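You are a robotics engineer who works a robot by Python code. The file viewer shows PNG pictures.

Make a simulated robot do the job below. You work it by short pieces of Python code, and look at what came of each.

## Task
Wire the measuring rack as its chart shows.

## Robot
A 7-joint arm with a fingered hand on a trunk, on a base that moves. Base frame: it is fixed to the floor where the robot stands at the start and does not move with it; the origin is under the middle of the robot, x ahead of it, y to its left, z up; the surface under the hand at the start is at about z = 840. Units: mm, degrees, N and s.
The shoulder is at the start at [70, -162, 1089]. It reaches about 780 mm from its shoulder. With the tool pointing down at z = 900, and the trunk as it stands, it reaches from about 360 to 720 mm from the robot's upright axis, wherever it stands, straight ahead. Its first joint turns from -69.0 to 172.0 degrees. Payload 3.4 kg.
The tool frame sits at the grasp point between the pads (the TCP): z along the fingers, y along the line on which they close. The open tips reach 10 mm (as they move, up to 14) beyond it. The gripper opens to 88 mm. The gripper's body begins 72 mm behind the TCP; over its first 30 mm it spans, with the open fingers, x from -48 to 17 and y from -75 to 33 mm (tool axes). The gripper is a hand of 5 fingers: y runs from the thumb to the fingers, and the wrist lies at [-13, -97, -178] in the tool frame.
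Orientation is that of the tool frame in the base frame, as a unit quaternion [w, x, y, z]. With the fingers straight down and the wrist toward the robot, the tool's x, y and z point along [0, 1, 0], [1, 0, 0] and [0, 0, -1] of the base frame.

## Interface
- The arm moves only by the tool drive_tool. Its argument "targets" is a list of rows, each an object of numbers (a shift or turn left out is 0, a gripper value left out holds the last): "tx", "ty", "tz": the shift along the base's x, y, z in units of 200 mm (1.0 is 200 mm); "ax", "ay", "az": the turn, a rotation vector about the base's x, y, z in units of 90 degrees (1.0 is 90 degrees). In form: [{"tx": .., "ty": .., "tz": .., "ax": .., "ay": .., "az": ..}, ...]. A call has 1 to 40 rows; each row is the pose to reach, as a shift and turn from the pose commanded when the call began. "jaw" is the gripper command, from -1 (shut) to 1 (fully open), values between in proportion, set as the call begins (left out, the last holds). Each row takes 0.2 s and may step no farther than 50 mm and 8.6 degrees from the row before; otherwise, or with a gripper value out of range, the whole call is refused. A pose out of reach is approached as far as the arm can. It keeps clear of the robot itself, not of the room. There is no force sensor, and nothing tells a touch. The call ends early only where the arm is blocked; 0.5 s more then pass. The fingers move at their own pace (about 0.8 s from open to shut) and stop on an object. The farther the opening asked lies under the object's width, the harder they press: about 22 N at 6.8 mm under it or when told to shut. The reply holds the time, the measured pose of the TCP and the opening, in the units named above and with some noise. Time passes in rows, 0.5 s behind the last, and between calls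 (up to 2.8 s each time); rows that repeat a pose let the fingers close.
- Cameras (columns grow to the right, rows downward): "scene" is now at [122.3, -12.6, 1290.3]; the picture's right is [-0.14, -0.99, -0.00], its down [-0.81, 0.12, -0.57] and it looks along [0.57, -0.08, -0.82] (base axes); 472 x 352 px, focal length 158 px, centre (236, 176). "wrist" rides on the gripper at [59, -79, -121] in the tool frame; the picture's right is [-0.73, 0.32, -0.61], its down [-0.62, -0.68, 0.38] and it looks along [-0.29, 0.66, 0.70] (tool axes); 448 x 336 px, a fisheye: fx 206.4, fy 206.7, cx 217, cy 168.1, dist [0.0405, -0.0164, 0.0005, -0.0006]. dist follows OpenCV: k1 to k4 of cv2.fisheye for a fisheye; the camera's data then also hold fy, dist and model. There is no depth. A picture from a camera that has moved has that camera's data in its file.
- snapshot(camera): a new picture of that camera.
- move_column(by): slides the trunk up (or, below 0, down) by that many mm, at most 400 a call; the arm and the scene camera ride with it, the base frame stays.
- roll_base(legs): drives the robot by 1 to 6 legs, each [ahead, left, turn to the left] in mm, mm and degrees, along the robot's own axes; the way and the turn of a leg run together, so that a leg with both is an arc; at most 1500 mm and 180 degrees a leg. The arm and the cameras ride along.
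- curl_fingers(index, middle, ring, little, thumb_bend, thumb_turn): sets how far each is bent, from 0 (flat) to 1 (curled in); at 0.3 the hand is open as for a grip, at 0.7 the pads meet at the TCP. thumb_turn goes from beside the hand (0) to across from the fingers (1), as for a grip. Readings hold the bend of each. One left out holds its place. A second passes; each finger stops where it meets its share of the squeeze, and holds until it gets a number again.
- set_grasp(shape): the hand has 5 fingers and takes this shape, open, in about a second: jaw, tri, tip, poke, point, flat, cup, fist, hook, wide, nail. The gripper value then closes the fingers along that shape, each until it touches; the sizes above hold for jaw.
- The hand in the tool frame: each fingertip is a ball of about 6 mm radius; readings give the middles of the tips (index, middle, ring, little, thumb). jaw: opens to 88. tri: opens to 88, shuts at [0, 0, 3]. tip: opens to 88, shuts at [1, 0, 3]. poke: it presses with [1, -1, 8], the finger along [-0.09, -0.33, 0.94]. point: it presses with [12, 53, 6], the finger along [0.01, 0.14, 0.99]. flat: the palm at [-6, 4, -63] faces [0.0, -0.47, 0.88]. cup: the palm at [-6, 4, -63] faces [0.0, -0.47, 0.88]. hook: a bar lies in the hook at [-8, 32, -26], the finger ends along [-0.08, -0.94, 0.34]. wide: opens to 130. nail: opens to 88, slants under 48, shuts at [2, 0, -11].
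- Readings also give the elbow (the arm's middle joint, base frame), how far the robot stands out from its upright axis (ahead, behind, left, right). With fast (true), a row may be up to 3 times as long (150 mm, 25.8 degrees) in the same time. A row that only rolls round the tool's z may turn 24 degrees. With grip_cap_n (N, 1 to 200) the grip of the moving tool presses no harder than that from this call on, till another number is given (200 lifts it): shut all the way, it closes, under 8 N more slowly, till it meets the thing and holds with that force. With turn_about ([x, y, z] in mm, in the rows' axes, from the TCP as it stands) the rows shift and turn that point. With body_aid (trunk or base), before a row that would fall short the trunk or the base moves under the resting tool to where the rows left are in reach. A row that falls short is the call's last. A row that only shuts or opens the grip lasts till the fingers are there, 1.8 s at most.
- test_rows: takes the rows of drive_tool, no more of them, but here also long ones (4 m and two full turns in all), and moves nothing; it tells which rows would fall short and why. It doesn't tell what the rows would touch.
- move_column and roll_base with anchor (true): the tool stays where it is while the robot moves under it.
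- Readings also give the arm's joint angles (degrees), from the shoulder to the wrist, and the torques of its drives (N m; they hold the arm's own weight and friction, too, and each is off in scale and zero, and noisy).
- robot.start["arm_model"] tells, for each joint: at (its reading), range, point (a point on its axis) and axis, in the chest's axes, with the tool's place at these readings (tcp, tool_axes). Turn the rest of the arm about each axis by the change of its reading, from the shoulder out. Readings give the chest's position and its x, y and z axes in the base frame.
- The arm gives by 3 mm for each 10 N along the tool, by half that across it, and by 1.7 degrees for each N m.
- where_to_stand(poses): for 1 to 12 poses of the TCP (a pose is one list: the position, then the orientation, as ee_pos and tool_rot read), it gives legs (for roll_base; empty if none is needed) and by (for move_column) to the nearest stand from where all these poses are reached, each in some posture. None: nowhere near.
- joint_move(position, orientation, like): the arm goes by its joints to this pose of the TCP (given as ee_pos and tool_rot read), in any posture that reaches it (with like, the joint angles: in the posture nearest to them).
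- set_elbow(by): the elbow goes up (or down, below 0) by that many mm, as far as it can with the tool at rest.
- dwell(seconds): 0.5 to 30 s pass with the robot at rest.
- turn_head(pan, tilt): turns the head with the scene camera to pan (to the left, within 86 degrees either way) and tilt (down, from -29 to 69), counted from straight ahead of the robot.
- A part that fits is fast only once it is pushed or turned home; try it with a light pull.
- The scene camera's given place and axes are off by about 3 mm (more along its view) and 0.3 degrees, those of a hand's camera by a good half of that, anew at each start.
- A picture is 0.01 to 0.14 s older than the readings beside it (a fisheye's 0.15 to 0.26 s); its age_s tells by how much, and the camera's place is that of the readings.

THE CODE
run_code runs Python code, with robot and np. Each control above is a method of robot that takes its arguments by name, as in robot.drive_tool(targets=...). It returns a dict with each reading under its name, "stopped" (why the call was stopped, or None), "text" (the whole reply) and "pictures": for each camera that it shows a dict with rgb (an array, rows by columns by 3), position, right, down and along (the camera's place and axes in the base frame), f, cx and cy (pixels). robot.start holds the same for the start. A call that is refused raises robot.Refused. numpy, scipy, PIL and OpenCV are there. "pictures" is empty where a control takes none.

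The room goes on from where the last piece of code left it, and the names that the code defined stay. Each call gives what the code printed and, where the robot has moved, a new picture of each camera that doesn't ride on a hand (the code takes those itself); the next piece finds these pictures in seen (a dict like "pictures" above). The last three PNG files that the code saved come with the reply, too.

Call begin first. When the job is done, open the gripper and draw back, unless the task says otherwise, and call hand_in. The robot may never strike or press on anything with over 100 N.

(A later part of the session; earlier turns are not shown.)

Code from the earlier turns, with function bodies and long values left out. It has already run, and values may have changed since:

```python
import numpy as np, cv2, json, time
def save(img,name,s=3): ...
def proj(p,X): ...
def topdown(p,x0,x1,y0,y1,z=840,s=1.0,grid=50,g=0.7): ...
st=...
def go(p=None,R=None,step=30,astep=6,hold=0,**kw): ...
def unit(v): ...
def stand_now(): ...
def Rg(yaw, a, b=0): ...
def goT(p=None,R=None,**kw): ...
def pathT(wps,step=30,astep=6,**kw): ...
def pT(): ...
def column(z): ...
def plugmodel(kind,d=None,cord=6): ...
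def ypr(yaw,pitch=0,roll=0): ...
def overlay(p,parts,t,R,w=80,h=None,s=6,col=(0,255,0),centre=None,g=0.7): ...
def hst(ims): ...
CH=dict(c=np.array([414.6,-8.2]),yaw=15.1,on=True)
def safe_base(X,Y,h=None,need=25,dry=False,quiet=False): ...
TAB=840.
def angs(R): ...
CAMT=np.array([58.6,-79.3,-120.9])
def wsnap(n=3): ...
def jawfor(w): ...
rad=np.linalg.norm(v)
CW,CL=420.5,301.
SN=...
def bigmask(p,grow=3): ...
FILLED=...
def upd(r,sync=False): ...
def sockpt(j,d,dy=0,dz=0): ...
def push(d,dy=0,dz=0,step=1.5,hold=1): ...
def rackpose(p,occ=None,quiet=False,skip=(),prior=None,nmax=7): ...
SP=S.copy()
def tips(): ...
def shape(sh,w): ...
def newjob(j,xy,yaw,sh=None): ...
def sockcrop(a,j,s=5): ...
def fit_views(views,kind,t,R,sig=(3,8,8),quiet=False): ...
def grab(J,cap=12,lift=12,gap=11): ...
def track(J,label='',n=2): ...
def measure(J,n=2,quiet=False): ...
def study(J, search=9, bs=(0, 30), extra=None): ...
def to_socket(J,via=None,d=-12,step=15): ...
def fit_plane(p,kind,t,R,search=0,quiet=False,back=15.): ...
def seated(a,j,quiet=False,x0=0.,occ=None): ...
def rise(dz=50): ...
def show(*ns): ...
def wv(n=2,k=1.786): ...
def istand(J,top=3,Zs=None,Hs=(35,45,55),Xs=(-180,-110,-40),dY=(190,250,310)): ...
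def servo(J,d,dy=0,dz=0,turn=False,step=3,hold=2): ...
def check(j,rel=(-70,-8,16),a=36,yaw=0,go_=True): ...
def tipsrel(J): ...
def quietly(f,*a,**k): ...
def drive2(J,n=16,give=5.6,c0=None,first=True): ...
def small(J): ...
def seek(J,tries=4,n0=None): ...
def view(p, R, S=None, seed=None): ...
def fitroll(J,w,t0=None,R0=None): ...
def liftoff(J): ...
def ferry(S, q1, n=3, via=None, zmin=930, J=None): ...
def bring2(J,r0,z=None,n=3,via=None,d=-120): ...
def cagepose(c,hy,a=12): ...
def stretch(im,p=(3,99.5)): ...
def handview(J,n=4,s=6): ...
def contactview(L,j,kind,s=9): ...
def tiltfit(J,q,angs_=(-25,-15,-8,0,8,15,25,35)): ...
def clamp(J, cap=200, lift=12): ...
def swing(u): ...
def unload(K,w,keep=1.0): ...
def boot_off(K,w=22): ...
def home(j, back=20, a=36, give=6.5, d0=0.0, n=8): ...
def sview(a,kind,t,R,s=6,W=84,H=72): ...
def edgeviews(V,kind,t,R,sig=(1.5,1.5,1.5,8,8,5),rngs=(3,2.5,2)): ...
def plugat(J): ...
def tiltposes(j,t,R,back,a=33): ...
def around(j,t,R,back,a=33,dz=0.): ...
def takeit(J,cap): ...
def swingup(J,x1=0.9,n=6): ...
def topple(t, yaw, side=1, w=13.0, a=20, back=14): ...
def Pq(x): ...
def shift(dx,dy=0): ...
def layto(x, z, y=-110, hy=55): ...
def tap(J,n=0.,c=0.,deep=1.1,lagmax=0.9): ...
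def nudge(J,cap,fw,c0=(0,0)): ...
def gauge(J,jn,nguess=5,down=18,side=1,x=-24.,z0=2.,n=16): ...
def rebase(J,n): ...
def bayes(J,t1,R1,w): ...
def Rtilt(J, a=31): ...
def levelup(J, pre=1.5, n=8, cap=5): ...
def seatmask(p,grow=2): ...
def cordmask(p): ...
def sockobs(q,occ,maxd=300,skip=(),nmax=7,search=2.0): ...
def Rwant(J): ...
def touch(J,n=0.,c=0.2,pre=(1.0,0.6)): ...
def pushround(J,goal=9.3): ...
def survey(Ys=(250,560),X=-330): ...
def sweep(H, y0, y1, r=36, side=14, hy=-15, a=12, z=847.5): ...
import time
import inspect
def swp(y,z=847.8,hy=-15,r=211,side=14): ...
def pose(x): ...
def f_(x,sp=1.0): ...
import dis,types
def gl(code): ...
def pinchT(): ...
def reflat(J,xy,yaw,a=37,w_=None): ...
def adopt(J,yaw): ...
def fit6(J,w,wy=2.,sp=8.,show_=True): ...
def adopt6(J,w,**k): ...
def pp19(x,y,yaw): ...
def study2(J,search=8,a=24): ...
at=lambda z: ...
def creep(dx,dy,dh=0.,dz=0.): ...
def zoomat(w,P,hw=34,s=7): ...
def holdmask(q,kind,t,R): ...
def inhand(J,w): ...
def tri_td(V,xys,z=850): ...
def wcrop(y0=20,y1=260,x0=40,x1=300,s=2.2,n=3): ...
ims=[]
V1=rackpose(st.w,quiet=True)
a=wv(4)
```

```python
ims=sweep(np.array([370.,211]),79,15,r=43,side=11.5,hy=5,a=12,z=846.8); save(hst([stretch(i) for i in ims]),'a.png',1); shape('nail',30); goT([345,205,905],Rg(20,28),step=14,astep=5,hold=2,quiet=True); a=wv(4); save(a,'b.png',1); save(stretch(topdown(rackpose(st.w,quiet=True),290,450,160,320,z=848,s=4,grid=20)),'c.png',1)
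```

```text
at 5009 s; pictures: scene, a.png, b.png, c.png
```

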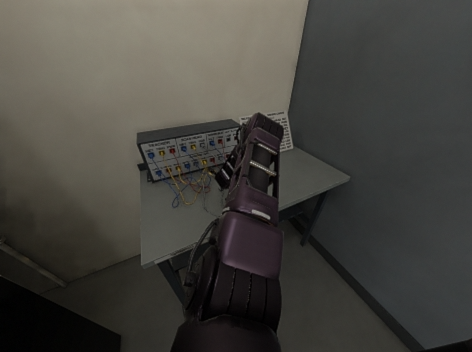

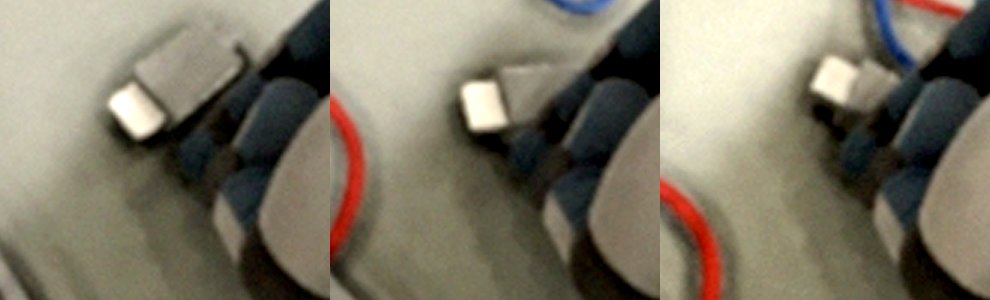

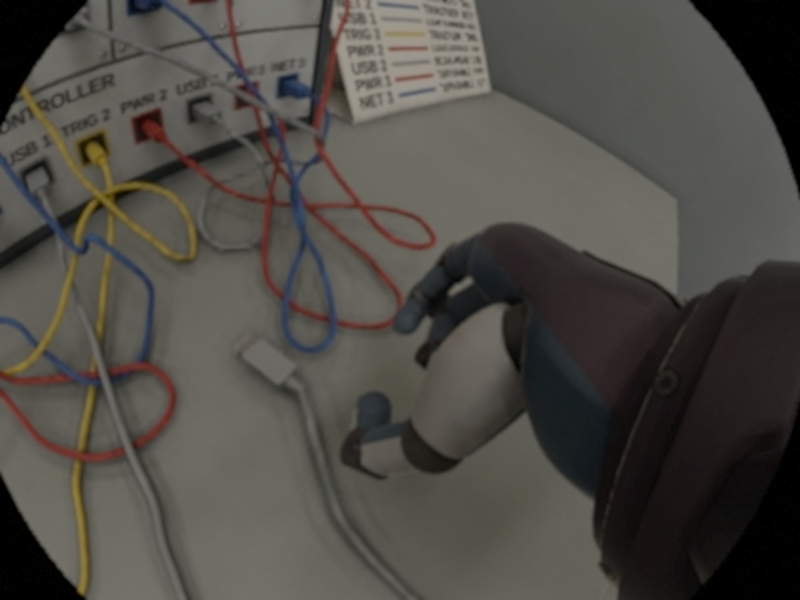

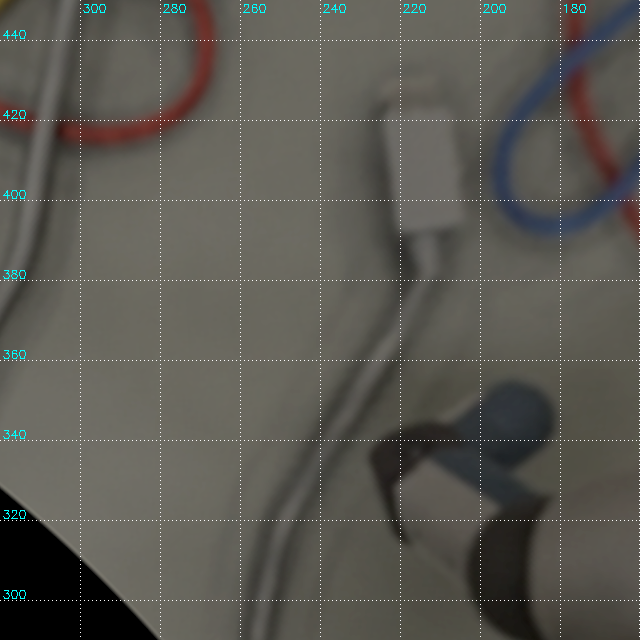

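```python
def pokepath(pts,hy=5,a=12,z=847.,up=35,step=6,back=(0,0)):
    if st.last['shape']!='poke': upd(robot.set_grasp(shape='poke'),True)
    f_=np.array(st.last['fingertips'])[0]; R=Rg(hy,a); at=lambda xy,zz:np.r_[xy[:2],zz]-R@f_
    goT(at(pts[0],z+up),R,step=18,astep=6,hold=2,quiet=True); o=rackpose(wsnap(2),quiet=True)['off']; goT(at(pts[0],z)-o,step=6,hold=1,quiet=True,free=False)
    pathT([(at(xy,z if len(xy)<3 else xy[2])-o,R) for xy in pts[1:]],step=step,hold=2,quiet=True,free=False); goT(pT()+[back[0],back[1],0],step=5,quiet=True,free=False); goT(pT()+[0,0,up],step=9,hold=2,quiet=True,free=False)
pokepath([(437,197),(428,180),(412,158)],back=(2,4)); goT(pT()+[-50,20,15],step=14,quiet=True); shape('nail',30); goT([365,205,895],Rg(8,30),step=14,astep=5,hold=2,quiet=True); a=wv(4); save(a,'b.png',1); save(stretch(topdown(rackpose(st.w,quiet=True),330,490,120,280,z=848,s=4,grid=20)),'c.png',1)
```

```text
at 5026 s; pictures: scene, b.png, c.png
```

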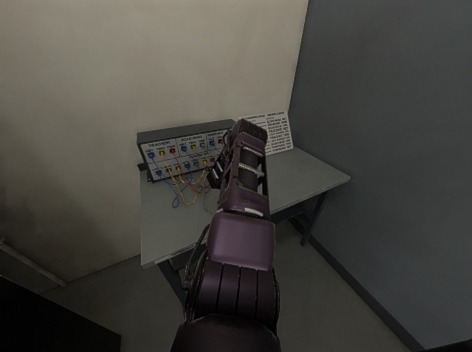

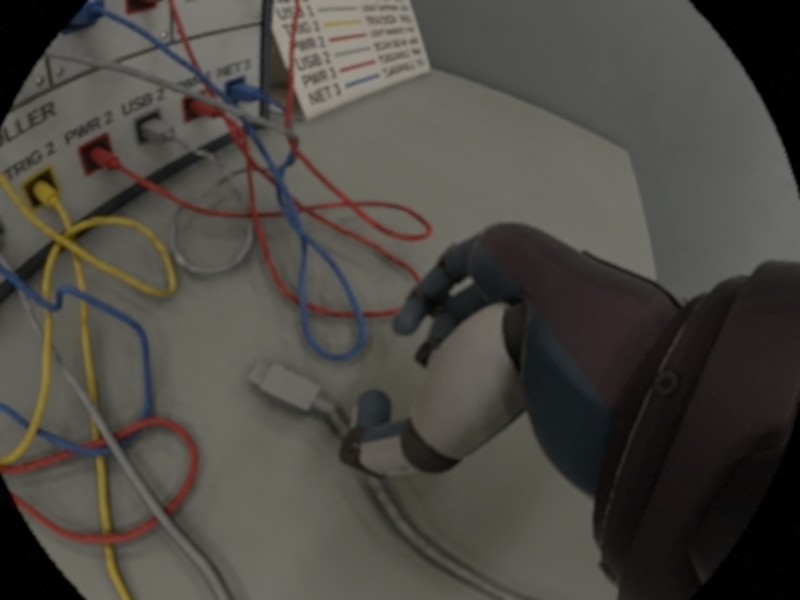

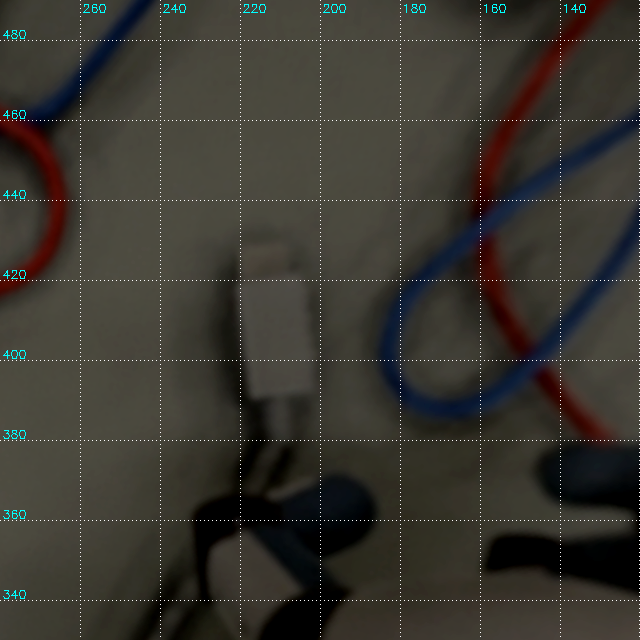

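```python
J=newjob(18,(422,213),6,'nail'); J.hy=None; J.t[2]=TAB+5.5; im=study(J,8); print(J.t.round(1),np.round(angs(J.R),1),J.off.round(1),st.q.round()); save(stretch(im),'a.png',1.4)
```

```text
views [418.4 217.6 848.5] [ 6.9 -4.6 -1.4] pinch z 850.1
[418.4 217.6 848.5] [ 6.9 -4.6 -1.4] [-0.3  0.5  0.7] [   4.  102.  -69.   83. -134.   45.    5.]
at 5030 s; pictures: scene, a.png
```

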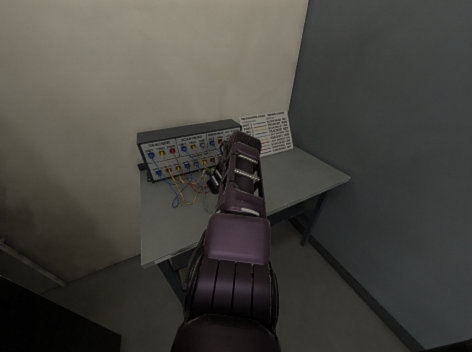

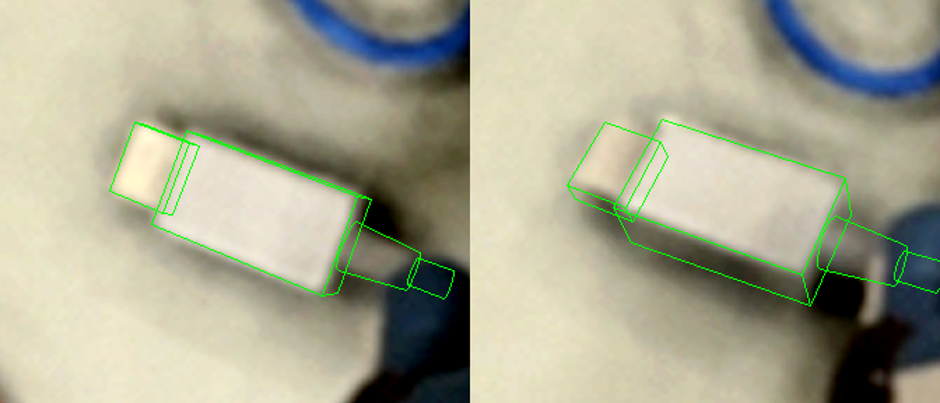

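```python
V=[]; Y_=ypr(7); c_=np.array([418,217,846.])
for b_,d_ in ((35,(-44,-6,32)),(-14,(-42,-16,36)),(0,(-40,-8,18))):
    goT(c_+Y_@np.array(d_),Rg(7,32,b_),step=20,astep=7,hold=4,quiet=True); V.append(rackpose(wsnap(7),quiet=True))
print([(v['off'].round(1),len(v['ob'])) for v in V])
for z0 in (845.5,848.5):
    t_,R_=fit_views(V,'usb',np.r_[J.t[:2]+(z0-848.5)*np.array([0,0.3]),z0],J.R)
save(stretch(hst([overlay(a_,plugmodel('usb'),t_,R_,84,72,4) for a_ in V])),'a.png',1.3)
```

```text
[(array([-0.1, -0.4,  0.3]), 0), (array([-1.6, -0. , -0.7]), 0), (array([-0.9,  0.4,  0.6]), 0)]
views [420.2 216.3 844.4] [ 7.   0.7 -1. ] pinch z 844.2
views [420.2 215.8 843.6] [ 6.6 -0.7 -2. ] pinch z 843.9
at 5037 s; pictures: scene, a.png
```

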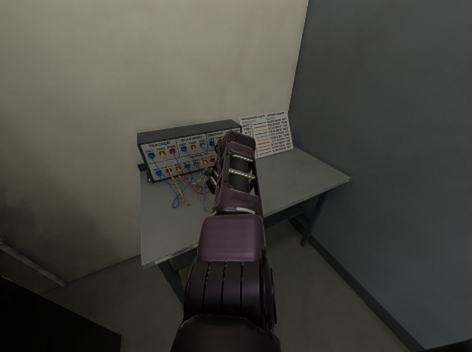

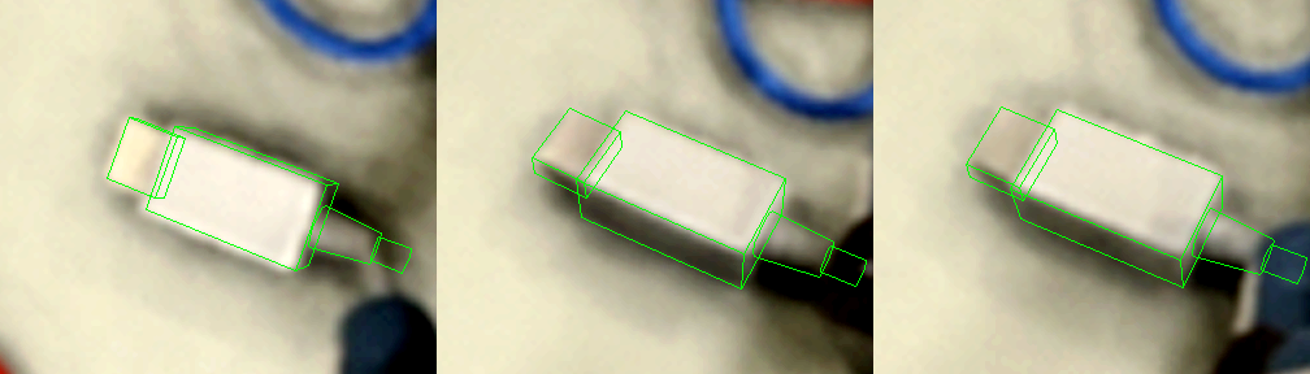

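```python
J.a=V[-1]; J.off=np.mean([v['off'] for v in V],0); v_=unit(J.a['position']-t_); J.t,J.R=fit_plane(J.a,'usb',t_+v_*(845.2-t_[2])/v_[2],ypr(7))
J.back=20; J.zc=845.8; ims=grab(J,cap=200,lift=12,gap=9.5); save(stretch(hst(ims)),'a.png',1); save(handview(J),'b.png',1.2)
```

```text
edges [419.5 216.3 845.2] [7.2 0.  0. ] n 42 mad 13
off [0.3 0.4 0.3] shut ix [2.9, 10.9, -9.9] th [0.8, -14.4, -11.5] d 25.4 w 10.7
edges [418.1 212.9 845.2] [7.7 0.  0. ] n 42 mad 13
pinch in plug [-20.    0.9   1.2] in-hand a 33.9
lift trk [ 0.8  0.7 -3.3] dp [ 0.8  0.7  1.6  5.6 -0.5] rms 25 ix [5.5, 10.0, -10.3] th [0.8, -14.4, -11.5] d 24.9 w 10.1
at 5043 s; pictures: scene, a.png, b.png
```

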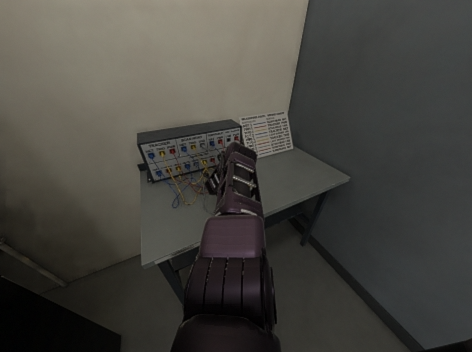

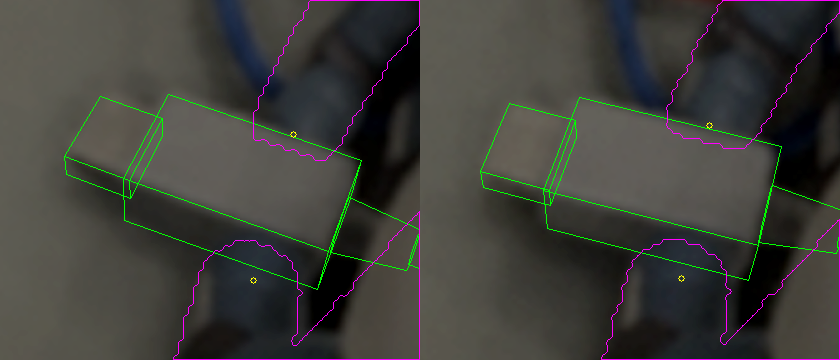

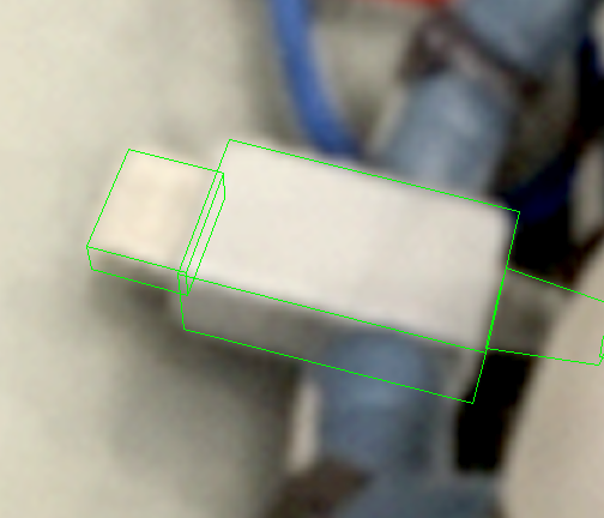

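```python
goT(pT()+[-15,0,55],step=10,hold=1,quiet=True,free=False); track(J,'up')
r=istand(J,Xs=(-170,-130),dY=(235,280),Hs=(50,56),Zs=(1280,1310))
bring2(J,r[0],z=1010,n=3,via=(410,110),d=-130); save(stretch(track(J,'there')),'a.png',1); save(wv(2),'b.png',1)
```

```text
up trk [ 0.9  0.7 -2.6] dp [0.9 0.7 1.5 5.  0.6] rms 23 ix [5.5, 10.0, -10.3] th [0.8, -14.4, -11.5] d 24.9 w 10.1
28.2 33 (-130, 336, 56, 1310) [  31  107  -91   92 -131   53    6] [  27   91  -74   55 -117   50  -25]
26.3 33 (-130, 336, 56, 1280) [  32  111  -88   95 -129   55    2] [  24   95  -70   59 -116   53  -26]
19.7 33 (-130, 336, 50, 1310) [  35  102  -84   93 -133   61    0] [  38   85  -71   55 -127   59  -29]
leg 1 [ 398.  137. 1007.] trk [ 0.9  0.8 -2.2] dp [ 0.9  0.8  0.6  6.1 -3.1] rms 14 ix [5.5, 10.0, -10.3] th [0.8, -13.6, -12.0] d 24.1 w 9.9
leg 2 [ 431.   86. 1005.] trk [ 0.2  0.5 -1.8] dp [ 0.2  0.5  0.6  5.7 -3.2] rms 14 ix [5.5, 10.0, -10.3] th [0.3, -13.4, -11.6] d 24.0 w 9.9
leg 3 [ 489.   55. 1002.] trk [ 0.5  0.7 -0. ] dp [ 0.5  0.7  1.5  3.8 -2. ] rms 18 ix [5.5, 10.0, -10.3] th [1.9, -14.4, -12.1] d 24.7 w 10.4
[  29.  110.  -93.  102. -137.   54.   15.] [ 489.   55. 1002.]
there trk [ 0.6  0.7 -0.1] dp [ 0.6  0.7  1.5  3.8 -1.8] rms 16 ix [5.5, 10.0, -10.3] th [1.9, -14.4, -12.1] d 24.7 w 10.4
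at 5058 s; pictures: scene, a.png, b.png
```

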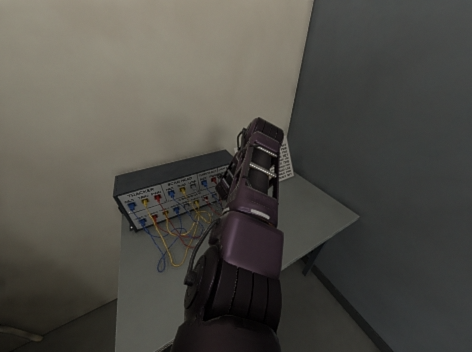

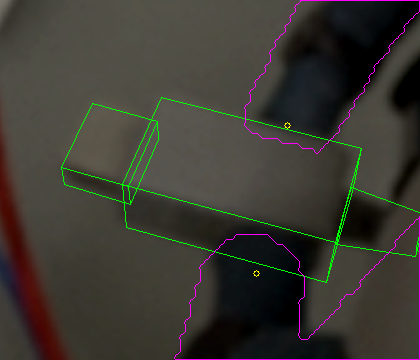

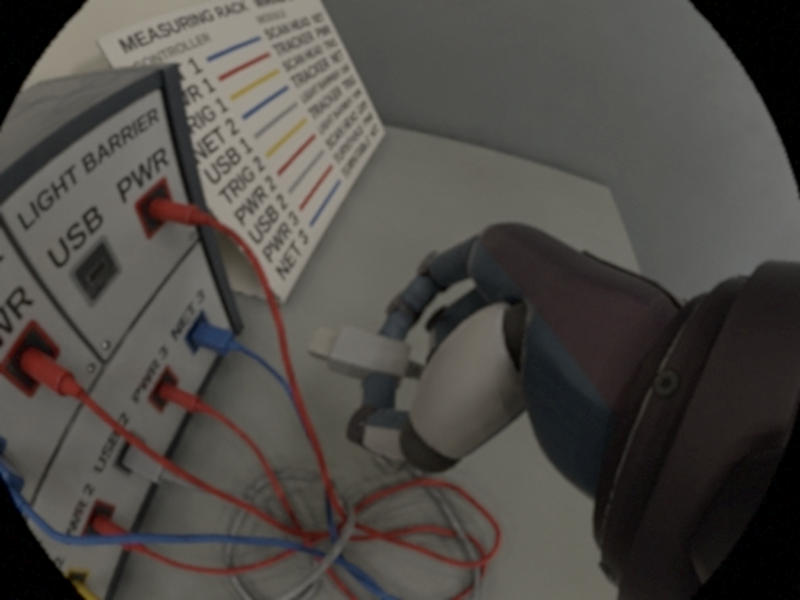

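```python
goT(pT()+[45,0,6],step=10,hold=1,quiet=True,free=False); track(J,'mid')
to_socket(J,d=-14,step=10); servo(J,-6,turn=True); measure(J,n=4); save(handview(J),'a.png',1.3); save(wv(2),'b.png',1); print(tips())
```

```text
mid trk [ 0.6  0.7 -0.4] dp [ 0.6  0.7  1.5  4.4 -2.3] rms 22 ix [5.5, 10.0, -10.3] th [1.9, -14.4, -12.1] d 24.7 w 10.1
  tip [-13.9  -0.7  -0.8] ang [-0.  1. -1.] trk [ 0.7  0.8 -2.1] dp [ 0.7  0.8  1.5  4.3 -1.6] off [-0.7 -1.1 -1.6] n 3
  tip [-5.8 -1.  -0.1] ang [-0. -1.  0.] trk [ 1.1  0.4 -1.7] dp [ 1.1  0.4  0.9  4.3 -2.3] off [-0.7 -1.5 -0.8] n 3
ix [5.5, 10.0, -10.3] th [1.5, -13.2, -11.9] d 23.6 w 10.1
at 5062 s; pictures: scene, a.png, b.png
```

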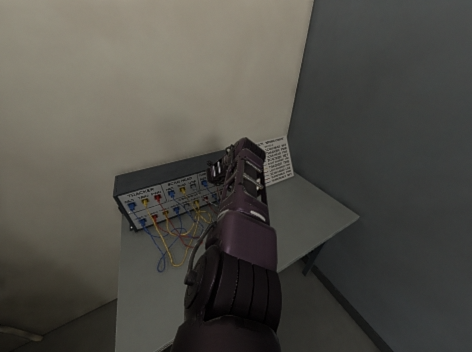

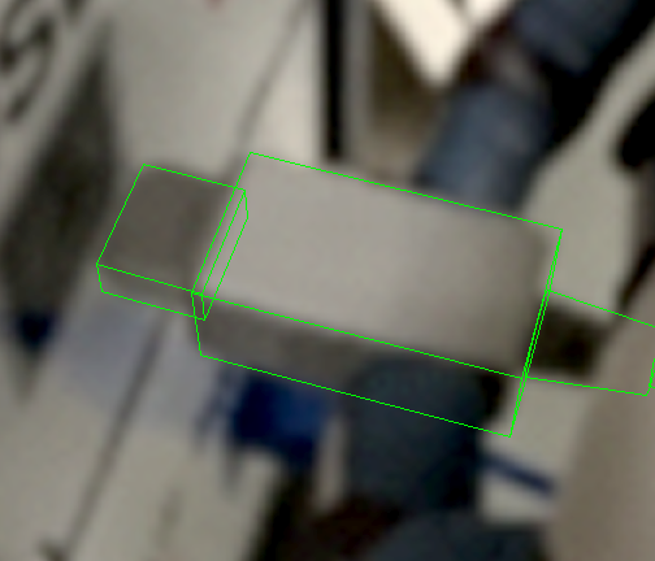

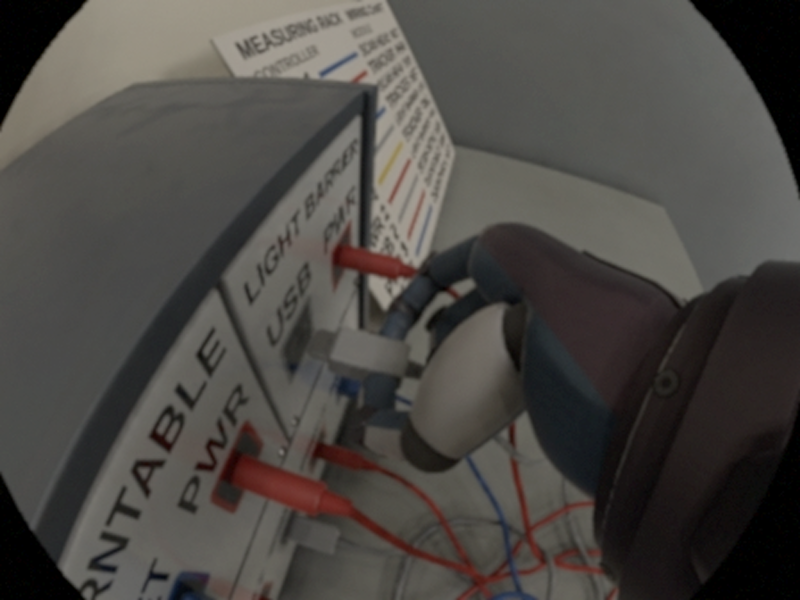

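```python
ok=seek(J,3,n0=2.0); print(ok,tips()); save(handview(J),'a.png',1.3)
```

```text
peck 2.0 0.0 mouth X [-0.5, 0.6, 1.1, 1.7, 1.4, 1.3] n,c 3.9 -0.3 ang [-0. -1.  2.] dp [-0.5  0.7  0.3  4.1 -2.4]
peck 2.6 0.0 IN X [1.0, 1.9, 2.2, 2.1, 2.1, 2.6] n,c 3.3 -0.6 ang [ 5. -2.  1.] dp [-1.2  0.6 -0.3  9.3 -4.2]
True ix [2.5, 10.6, -10.3] th [-2.2, -13.4, -12.6] d 24.6 w 9.7
at 5083 s; pictures: scene, a.png
```

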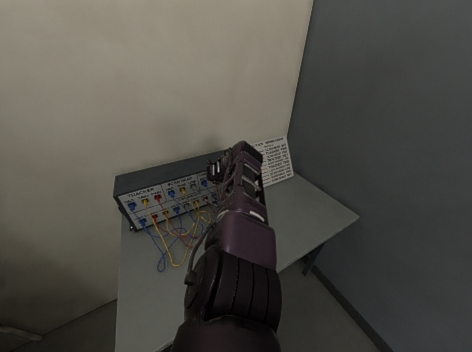

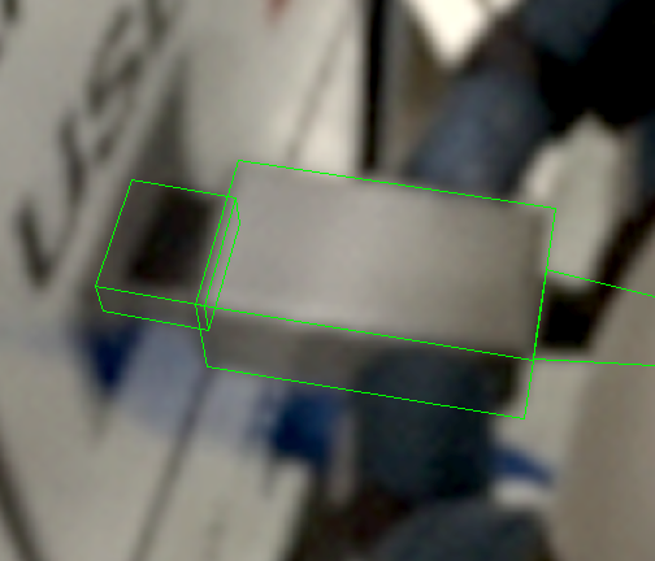

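```python
print(tipsrel(J).round(1),J.c0.round(1)); im=drive2(J,c0=(0,0.3)); save(stretch(im),'a.png',1); print(J.rel.round(1)); save(handview(J),'b.png',1.2)
```

```text
[-28.1  -4.1   1. ] [-20.    0.9   1.2]
depth/give(y,z) 3.0/1.5(-3.4,0.8) 3.3/1.5(-2.3,0.9) 3.3/1.8(-1.1,0.3) 3.8/2.8(-0.1,0.4) 4.2/3.7(-0.2,0.2) 4.6/4.5(-0.2,1.3) 5.8/4.4(-0.1,0.3) 8.2/4.0(0.1,0.8) 9.2/4.8(-0.0,0.3) 9.2/5.5(-0.3,0.1) 9.2/6.0(-0.2,0.3) 9.2/6.0(-0.8,0.7) 9.1/5.9(-0.4,1.4) 9.0/5.8(-0.2,1.1) 9.0/6.0(-0.6,1.2) 8.9/5.6(0.1,1.3) ix [2.4, 12.0, -10.1] th [-0.9, -10.9, -13.0] d 23.3 w 11.4
[ 8.9  0.2 -0.3]
at 5095 s; pictures: scene, a.png, b.png
```

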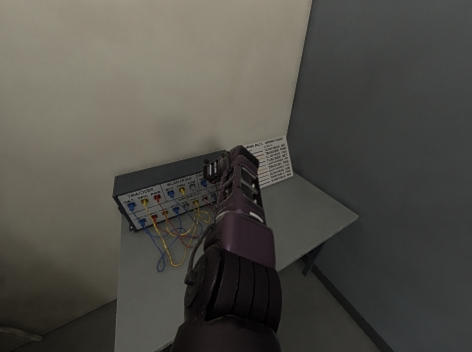

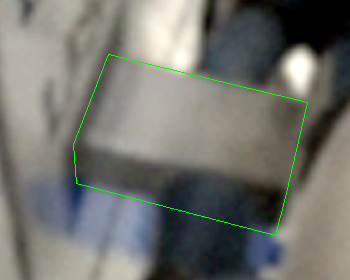

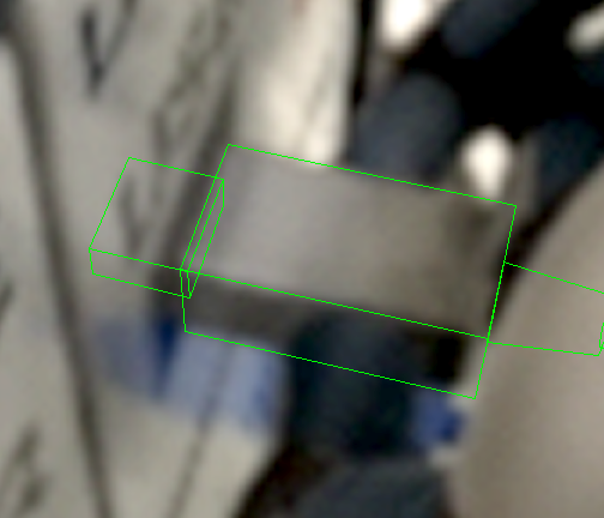

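```python
show('unload')
for k in range(9):
    g=J.off0[0]-J.a['off'][0]; c=tipsrel(J)
    if g<-0.9: break
    push(-float(np.clip(g+1.3,0.5,1.8)),*np.clip(-(c[1:]-[0,0.8])*0.5,-0.7,0.7),step=1); measure(J,n=3,quiet=True); print('give %.1f depth %.1f'%(J.off0[0]-J.a['off'][0],J.rel[0]),tipsrel(J).round(1),np.round(np.array(st.last['joint torques'])-J.T0,1)[:4])
push(1.0,step=1); go(hold=4,jaw=jawfor(26),quiet=True,free=False); FILLED[18]=0.; goT(pT()+[-12,0,14],step=6,quiet=True,free=False); im=check(18,(-72,-10,34)); save(stretch(im),'a.png',1); save(wv(2),'b.png',1); print(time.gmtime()[3:5])
```

```text
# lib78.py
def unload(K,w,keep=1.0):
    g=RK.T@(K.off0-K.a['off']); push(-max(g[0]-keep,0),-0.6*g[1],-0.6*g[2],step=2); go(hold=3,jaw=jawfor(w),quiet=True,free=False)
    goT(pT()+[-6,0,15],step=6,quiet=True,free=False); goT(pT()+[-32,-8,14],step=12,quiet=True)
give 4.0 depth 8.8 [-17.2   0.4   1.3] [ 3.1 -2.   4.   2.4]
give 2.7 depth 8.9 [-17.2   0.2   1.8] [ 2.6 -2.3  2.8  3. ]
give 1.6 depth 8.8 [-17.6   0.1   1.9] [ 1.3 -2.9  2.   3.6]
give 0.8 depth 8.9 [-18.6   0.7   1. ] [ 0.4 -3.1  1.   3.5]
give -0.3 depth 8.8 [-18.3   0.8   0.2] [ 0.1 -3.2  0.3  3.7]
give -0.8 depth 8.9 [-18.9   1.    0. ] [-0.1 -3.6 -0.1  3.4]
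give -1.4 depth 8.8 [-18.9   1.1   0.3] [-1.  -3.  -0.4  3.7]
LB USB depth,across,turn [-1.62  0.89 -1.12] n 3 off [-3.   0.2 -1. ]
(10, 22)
at 5105 s; pictures: scene, a.png, b.png
```

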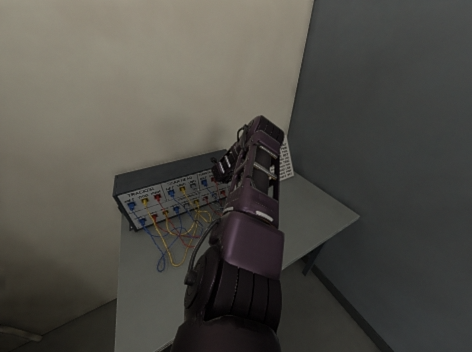

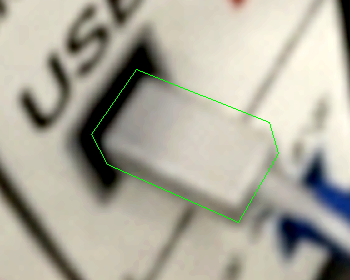

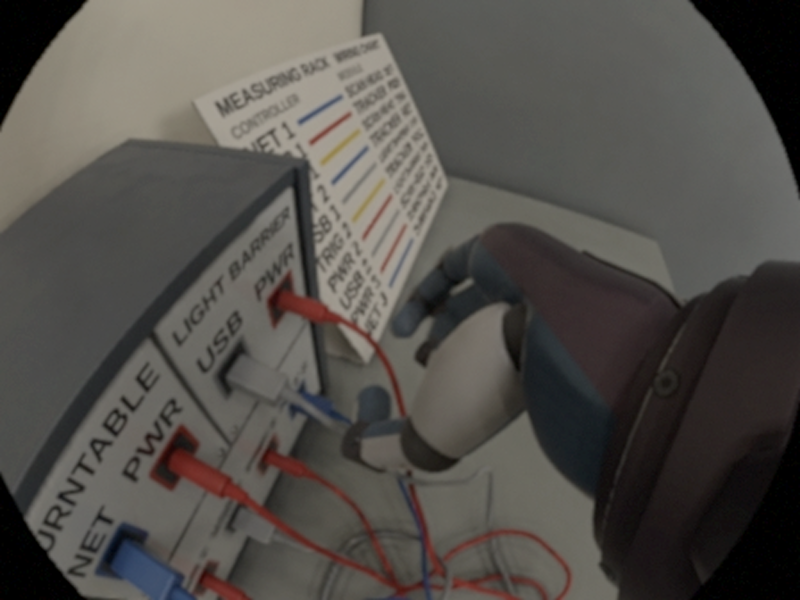

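```python
show('seated'); show('rackpose')
def sweepcheck(Ys,X=560,z=1056,a=36):
    out=[]
    for Y_ in Ys:
        s_=stand_now()
        if abs(s_[1]-min(Y_+280,705))>70: quietly(safe_base,s_[0],min(Y_+280,705),s_[2])
        goT([X,Y_,z],Rg(0,a),step=20,astep=6,hold=4,quiet=True); out.append(rackpose(wsnap(7),quiet=True))
    return out
goT(pT()+[-10,0,12],quiet=True); shape('nail',26); SV=sweepcheck([-15,40,100,155]); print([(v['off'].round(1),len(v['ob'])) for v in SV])
```

```text
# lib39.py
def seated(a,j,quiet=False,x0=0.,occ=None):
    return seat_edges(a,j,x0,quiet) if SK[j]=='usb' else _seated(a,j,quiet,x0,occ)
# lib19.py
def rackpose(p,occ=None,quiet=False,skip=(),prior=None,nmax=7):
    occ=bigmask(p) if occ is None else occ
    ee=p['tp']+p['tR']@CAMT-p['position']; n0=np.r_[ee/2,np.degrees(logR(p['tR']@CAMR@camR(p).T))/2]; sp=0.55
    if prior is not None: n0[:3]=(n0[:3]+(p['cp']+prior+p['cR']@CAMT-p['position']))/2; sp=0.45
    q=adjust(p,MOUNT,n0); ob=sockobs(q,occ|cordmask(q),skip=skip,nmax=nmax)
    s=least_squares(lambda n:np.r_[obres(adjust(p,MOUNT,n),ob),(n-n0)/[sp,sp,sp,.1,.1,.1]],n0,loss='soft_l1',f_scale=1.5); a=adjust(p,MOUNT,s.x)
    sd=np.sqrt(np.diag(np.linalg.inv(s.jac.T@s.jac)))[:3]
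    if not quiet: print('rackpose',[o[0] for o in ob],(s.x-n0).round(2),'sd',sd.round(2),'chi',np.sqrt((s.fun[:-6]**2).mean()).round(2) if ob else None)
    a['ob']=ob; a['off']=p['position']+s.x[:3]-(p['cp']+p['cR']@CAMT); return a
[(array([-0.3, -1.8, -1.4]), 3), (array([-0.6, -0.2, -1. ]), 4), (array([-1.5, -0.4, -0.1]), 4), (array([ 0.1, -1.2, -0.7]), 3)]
at 5116 s; pictures: scene
```

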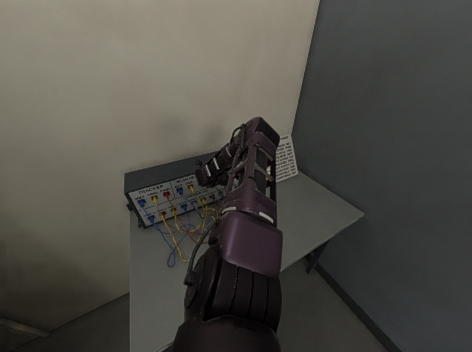

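```python
SV+=sweepcheck([215,270,325,385,440,490])
def report(SV,js=range(20)):
    best={}
    for j in js:
        res=[]
        for v in SV:
            dy=v['position'][1]-SP[j,1]
            if not -5<dy<(150 if j>=10 else 170): continue
            u=proj(v,np.array([sockpt(j,0),sockpt(j,-30)])); m=bigmask(v)
            if (u<12).any() or (u[:,1]>324).any() or any(m[int(a[1]),int(a[0])] for a in u) or np.hypot(*(u-[217,168]).T).max()>215: continue
            try: res.append((round(float(seated(v,j,quiet=True)[0]),1),int(dy),v))
            except Exception as ex: pass
        print(j,SN[j],[(a,b) for a,b,_ in res])
        if res: best[j]=min(res,key=lambda a:abs(a[1]-65))[2]
    return best
best=report(SV)
T_=[cv2.resize(stretch(sockcrop(best[j],j)),(250,200)) if j in best else np.zeros((200,250,3),np.uint8) for j in list(range(10,20))+list(range(10))]
save(np.vstack([np.hstack(T_[k:k+5]) for k in (0,5)]),'a.png',1); save(np.vstack([np.hstack(T_[k:k+5]) for k in (10,15)]),'b.png',1)
```

```text
0 NET 1 [(1.0, 19), (1.5, 71)]
1 PWR 1 [(-2.6, 20), (2.0, 73), (3.1, 125)]
2 TRIG 1 [(-1.0, 15), (-0.7, 74), (0.9, 127)]
3 NET 2 [(1.8, 13), (0.7, 69), (2.4, 128)]
4 USB 1 [(-1.8, 12), (-2.1, 67), (-2.4, 123)]
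5 TRIG 2 [(-0.5, 5), (-1.9, 66), (1.7, 121)]
6 PWR 2 [(0.7, 6), (0.6, 59), (1.3, 120)]
7 USB 2 [(-1.7, 0), (-2.1, 60), (-2.3, 113)]
8 PWR 3 [(2.4, -3), (1.1, 53), (3.9, 114), (-0.6, 167)]
9 NET 3 [(0.4, 50), (2.0, 107), (0.7, 168)]
10 TR NET [(0.6, 12), (0.9, 64)]
11 TR TRIG [(1.2, 14), (2.2, 66), (2.9, 118)]
12 TR PWR [(2.0, 9), (2.8, 67), (4.3, 120)]
13 SH NET [(0.6, 14), (0.9, 70), (1.3, 129)]
14 SH TRIG [(1.5, 13), (1.5, 68), (3.1, 124)]
15 SH USB [(-1.6, 6), (-1.4, 67), (-1.5, 122)]
16 TT NET [(0.6, 12), (0.6, 65), (0.7, 126)]
17 TT PWR [(2.2, 5), (2.3, 66), (3.7, 119)]
18 LB USB [(-1.6, 6), (-1.5, 62), (-1.5, 123)]
19 LB PWR [(1.2, 60), (1.6, 116)]
at 5130 s; pictures: scene, a.png, b.png
```

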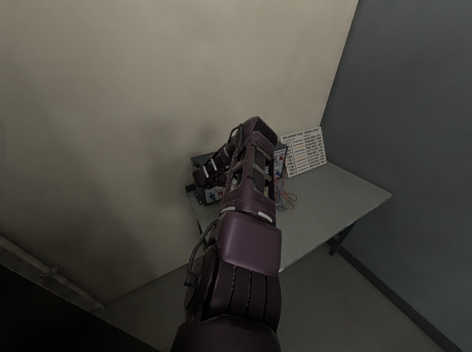

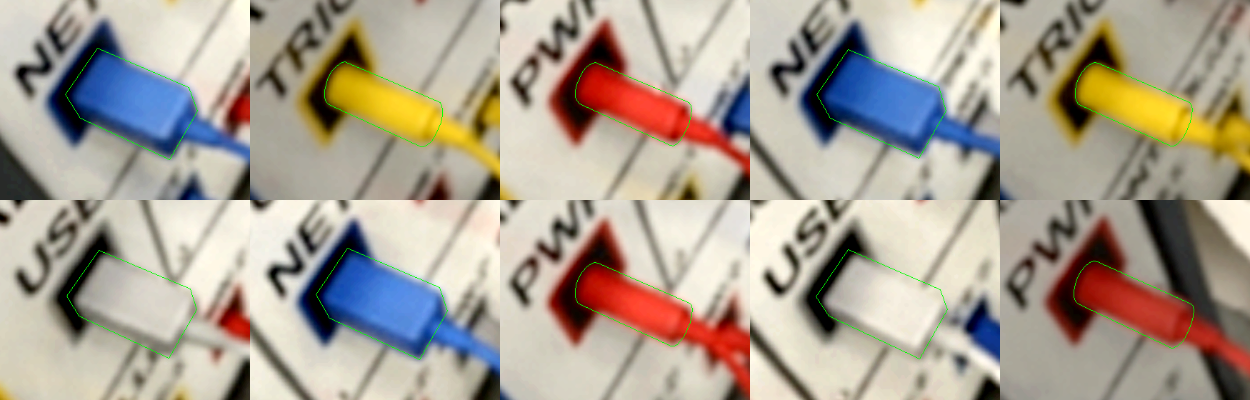

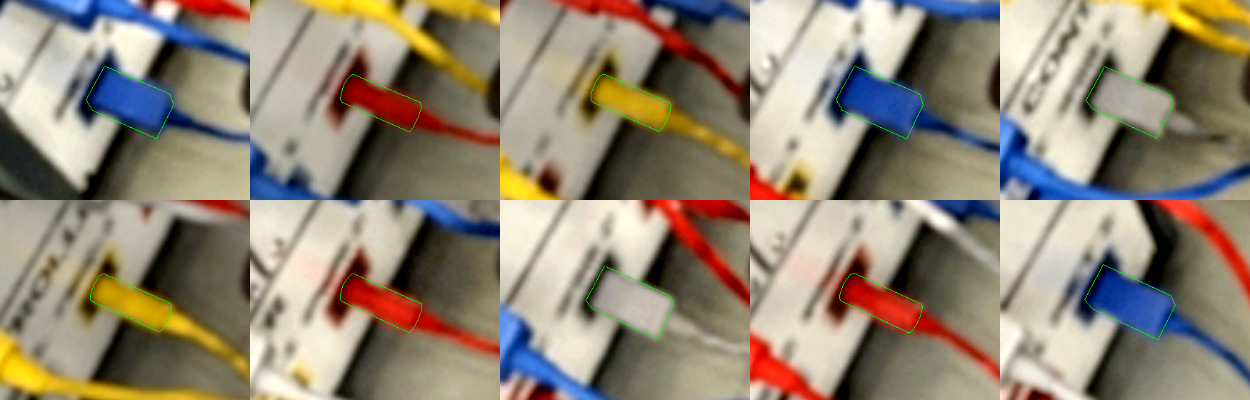

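```python
def graze(js,cx=603.,cz=1168.,dy=62.,a=26,n=10):
    out={}; R=Rg(0,a)
    for j in js:
        p=np.array([cx,SP[j,1]+dy,cz])-R@CAMT; s_=stand_now(); yb=min(p[1]+280,705)
        if abs(s_[1]-yb)>60:
            goT([545,pT()[1],max(pT()[2],1050)],quiet=True); quietly(safe_base,s_[0],yb,s_[2])
        goT(p,R,step=18,astep=5,hold=4,quiet=True); out[j]=rackpose(wsnap(n),quiet=True)
    return out
def sidecrop(v,j,s=6.):
    # the plane through the plug's axis, square to the line of sight
    d=RK.T@(v['position']-SP[j]); e=RK@unit(np.array([0,d[2],-d[1]])); xs=np.arange(-48,14,1/s); ys=np.arange(-17,17,1/s)
    P=SP[j]+xs[None,:,None]*(-RK[:,0])*-1+ys[:,None,None]*e; uv=proj(v,P.reshape(-1,3)).reshape(len(ys),len(xs),2).astype(np.float32)
    im=cv2.remap(v['rgb'].astype(np.float32),uv[...,0],uv[...,1],cv2.INTER_CUBIC); lo,hi=np.percentile(im,[0.5,99.5]); im=(np.clip((im-lo)/(hi-lo),0,1)**0.85*255).astype(np.uint8)
    for x in (0,-30): c=int((x+48)*s); im[:14,c]=(0,255,0); im[-14:,c]=(0,255,0)
    return im
print(stand_now().round()); column(1345); GV=graze([0,1,2,3,4,5,6,7,8,9]); print([(len(v['ob']),v['position'].round()[0]) for v in GV.values()])
T_=[sidecrop(GV[j],j) for j in (1,6,8,2,5,5,0,3,9,4,7,7)]
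save(np.vstack([np.hstack(T_[k:k+3]) for k in (0,3,6,9)]),'a.png',1); print({SN[j]:round(float(seated(GV[j],j,quiet=True)[0]),1) for j in GV})
```

```text
[-120.  702.   56. 1305.]
t 5130.7 posT [ 560.2  488.3 1094.8] err [0. 0. 0.] rerr [0. 0. 0.] q [  26  109  -73   99 -132   65    0] elb [ 285  484 1415] w 26.3 chz 1343.9
[(3, np.float64(602.0)), (3, np.float64(601.0)), (3, np.float64(604.0)), (3, np.float64(603.0)), (2, np.float64(603.0)), (3, np.float64(602.0)), (3, np.float64(604.0)), (3, np.float64(603.0)), (3, np.float64(602.0)), (2, np.float64(603.0))]
{'NET 1': 0.3, 'PWR 1': 1.9, 'TRIG 1': 0.5, 'NET 2': 0.5, 'USB 1': 0.3, 'TRIG 2': 0.9, 'PWR 2': 1.3, 'USB 2': 0.3, 'PWR 3': 2.1, 'NET 3': 0.7}
at 5160 s; pictures: scene, a.png
```

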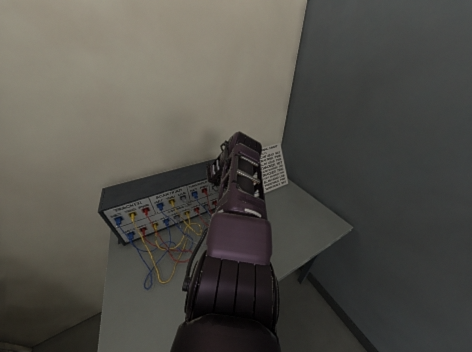

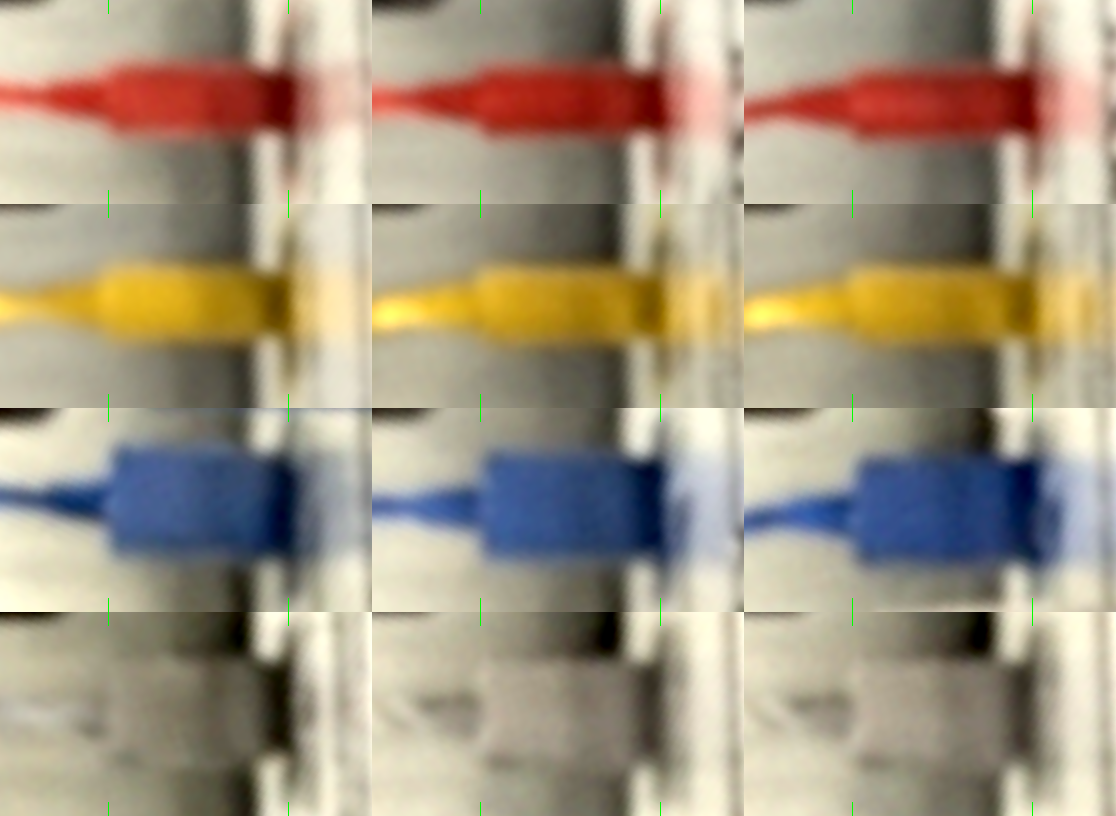

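```python
goT([520,pT()[1],1060],quiet=True); shape('nail',60); view(np.array([300,40,1060.]),Rg(30,22),S=(-400,260,58,1330)); a=wv(5,2.2); save(a,'a.png',1); save(topdown(rackpose(st.w,quiet=True),200,660,-200,330,z=846,s=1.8),'b.png',1)
for n in ['Rchart','chartpts']: show(n)
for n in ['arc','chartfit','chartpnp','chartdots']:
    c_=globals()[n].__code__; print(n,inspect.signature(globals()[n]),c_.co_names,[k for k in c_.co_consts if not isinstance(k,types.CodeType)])
print(CH,CW,CL,rad)
```

```text
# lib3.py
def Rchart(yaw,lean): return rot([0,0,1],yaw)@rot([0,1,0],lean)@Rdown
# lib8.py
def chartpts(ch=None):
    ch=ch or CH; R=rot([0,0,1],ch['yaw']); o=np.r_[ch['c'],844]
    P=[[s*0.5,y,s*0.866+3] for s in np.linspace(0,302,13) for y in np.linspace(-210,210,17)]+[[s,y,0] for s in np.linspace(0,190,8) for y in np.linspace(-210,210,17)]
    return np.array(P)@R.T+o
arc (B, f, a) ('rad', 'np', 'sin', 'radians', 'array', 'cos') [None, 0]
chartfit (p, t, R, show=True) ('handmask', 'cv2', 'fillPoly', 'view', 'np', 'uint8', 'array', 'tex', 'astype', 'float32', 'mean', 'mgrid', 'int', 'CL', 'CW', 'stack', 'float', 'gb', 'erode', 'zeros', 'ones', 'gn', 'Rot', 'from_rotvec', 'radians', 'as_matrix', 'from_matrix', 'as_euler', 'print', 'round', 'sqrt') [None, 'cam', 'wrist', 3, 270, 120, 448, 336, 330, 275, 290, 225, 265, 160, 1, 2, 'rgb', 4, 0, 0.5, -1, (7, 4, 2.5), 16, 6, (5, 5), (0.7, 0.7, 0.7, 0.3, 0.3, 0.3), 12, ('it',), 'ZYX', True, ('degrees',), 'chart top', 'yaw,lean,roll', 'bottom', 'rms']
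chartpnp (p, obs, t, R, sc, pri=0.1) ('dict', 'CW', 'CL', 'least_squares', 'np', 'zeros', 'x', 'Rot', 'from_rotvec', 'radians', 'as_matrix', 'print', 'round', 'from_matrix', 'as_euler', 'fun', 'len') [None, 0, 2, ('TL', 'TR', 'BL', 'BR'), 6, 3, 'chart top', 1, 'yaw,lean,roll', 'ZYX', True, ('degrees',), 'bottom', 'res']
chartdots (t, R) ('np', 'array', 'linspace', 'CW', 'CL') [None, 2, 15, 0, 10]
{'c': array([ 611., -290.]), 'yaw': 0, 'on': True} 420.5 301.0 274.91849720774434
at 5169 s; pictures: scene, a.png, b.png
```

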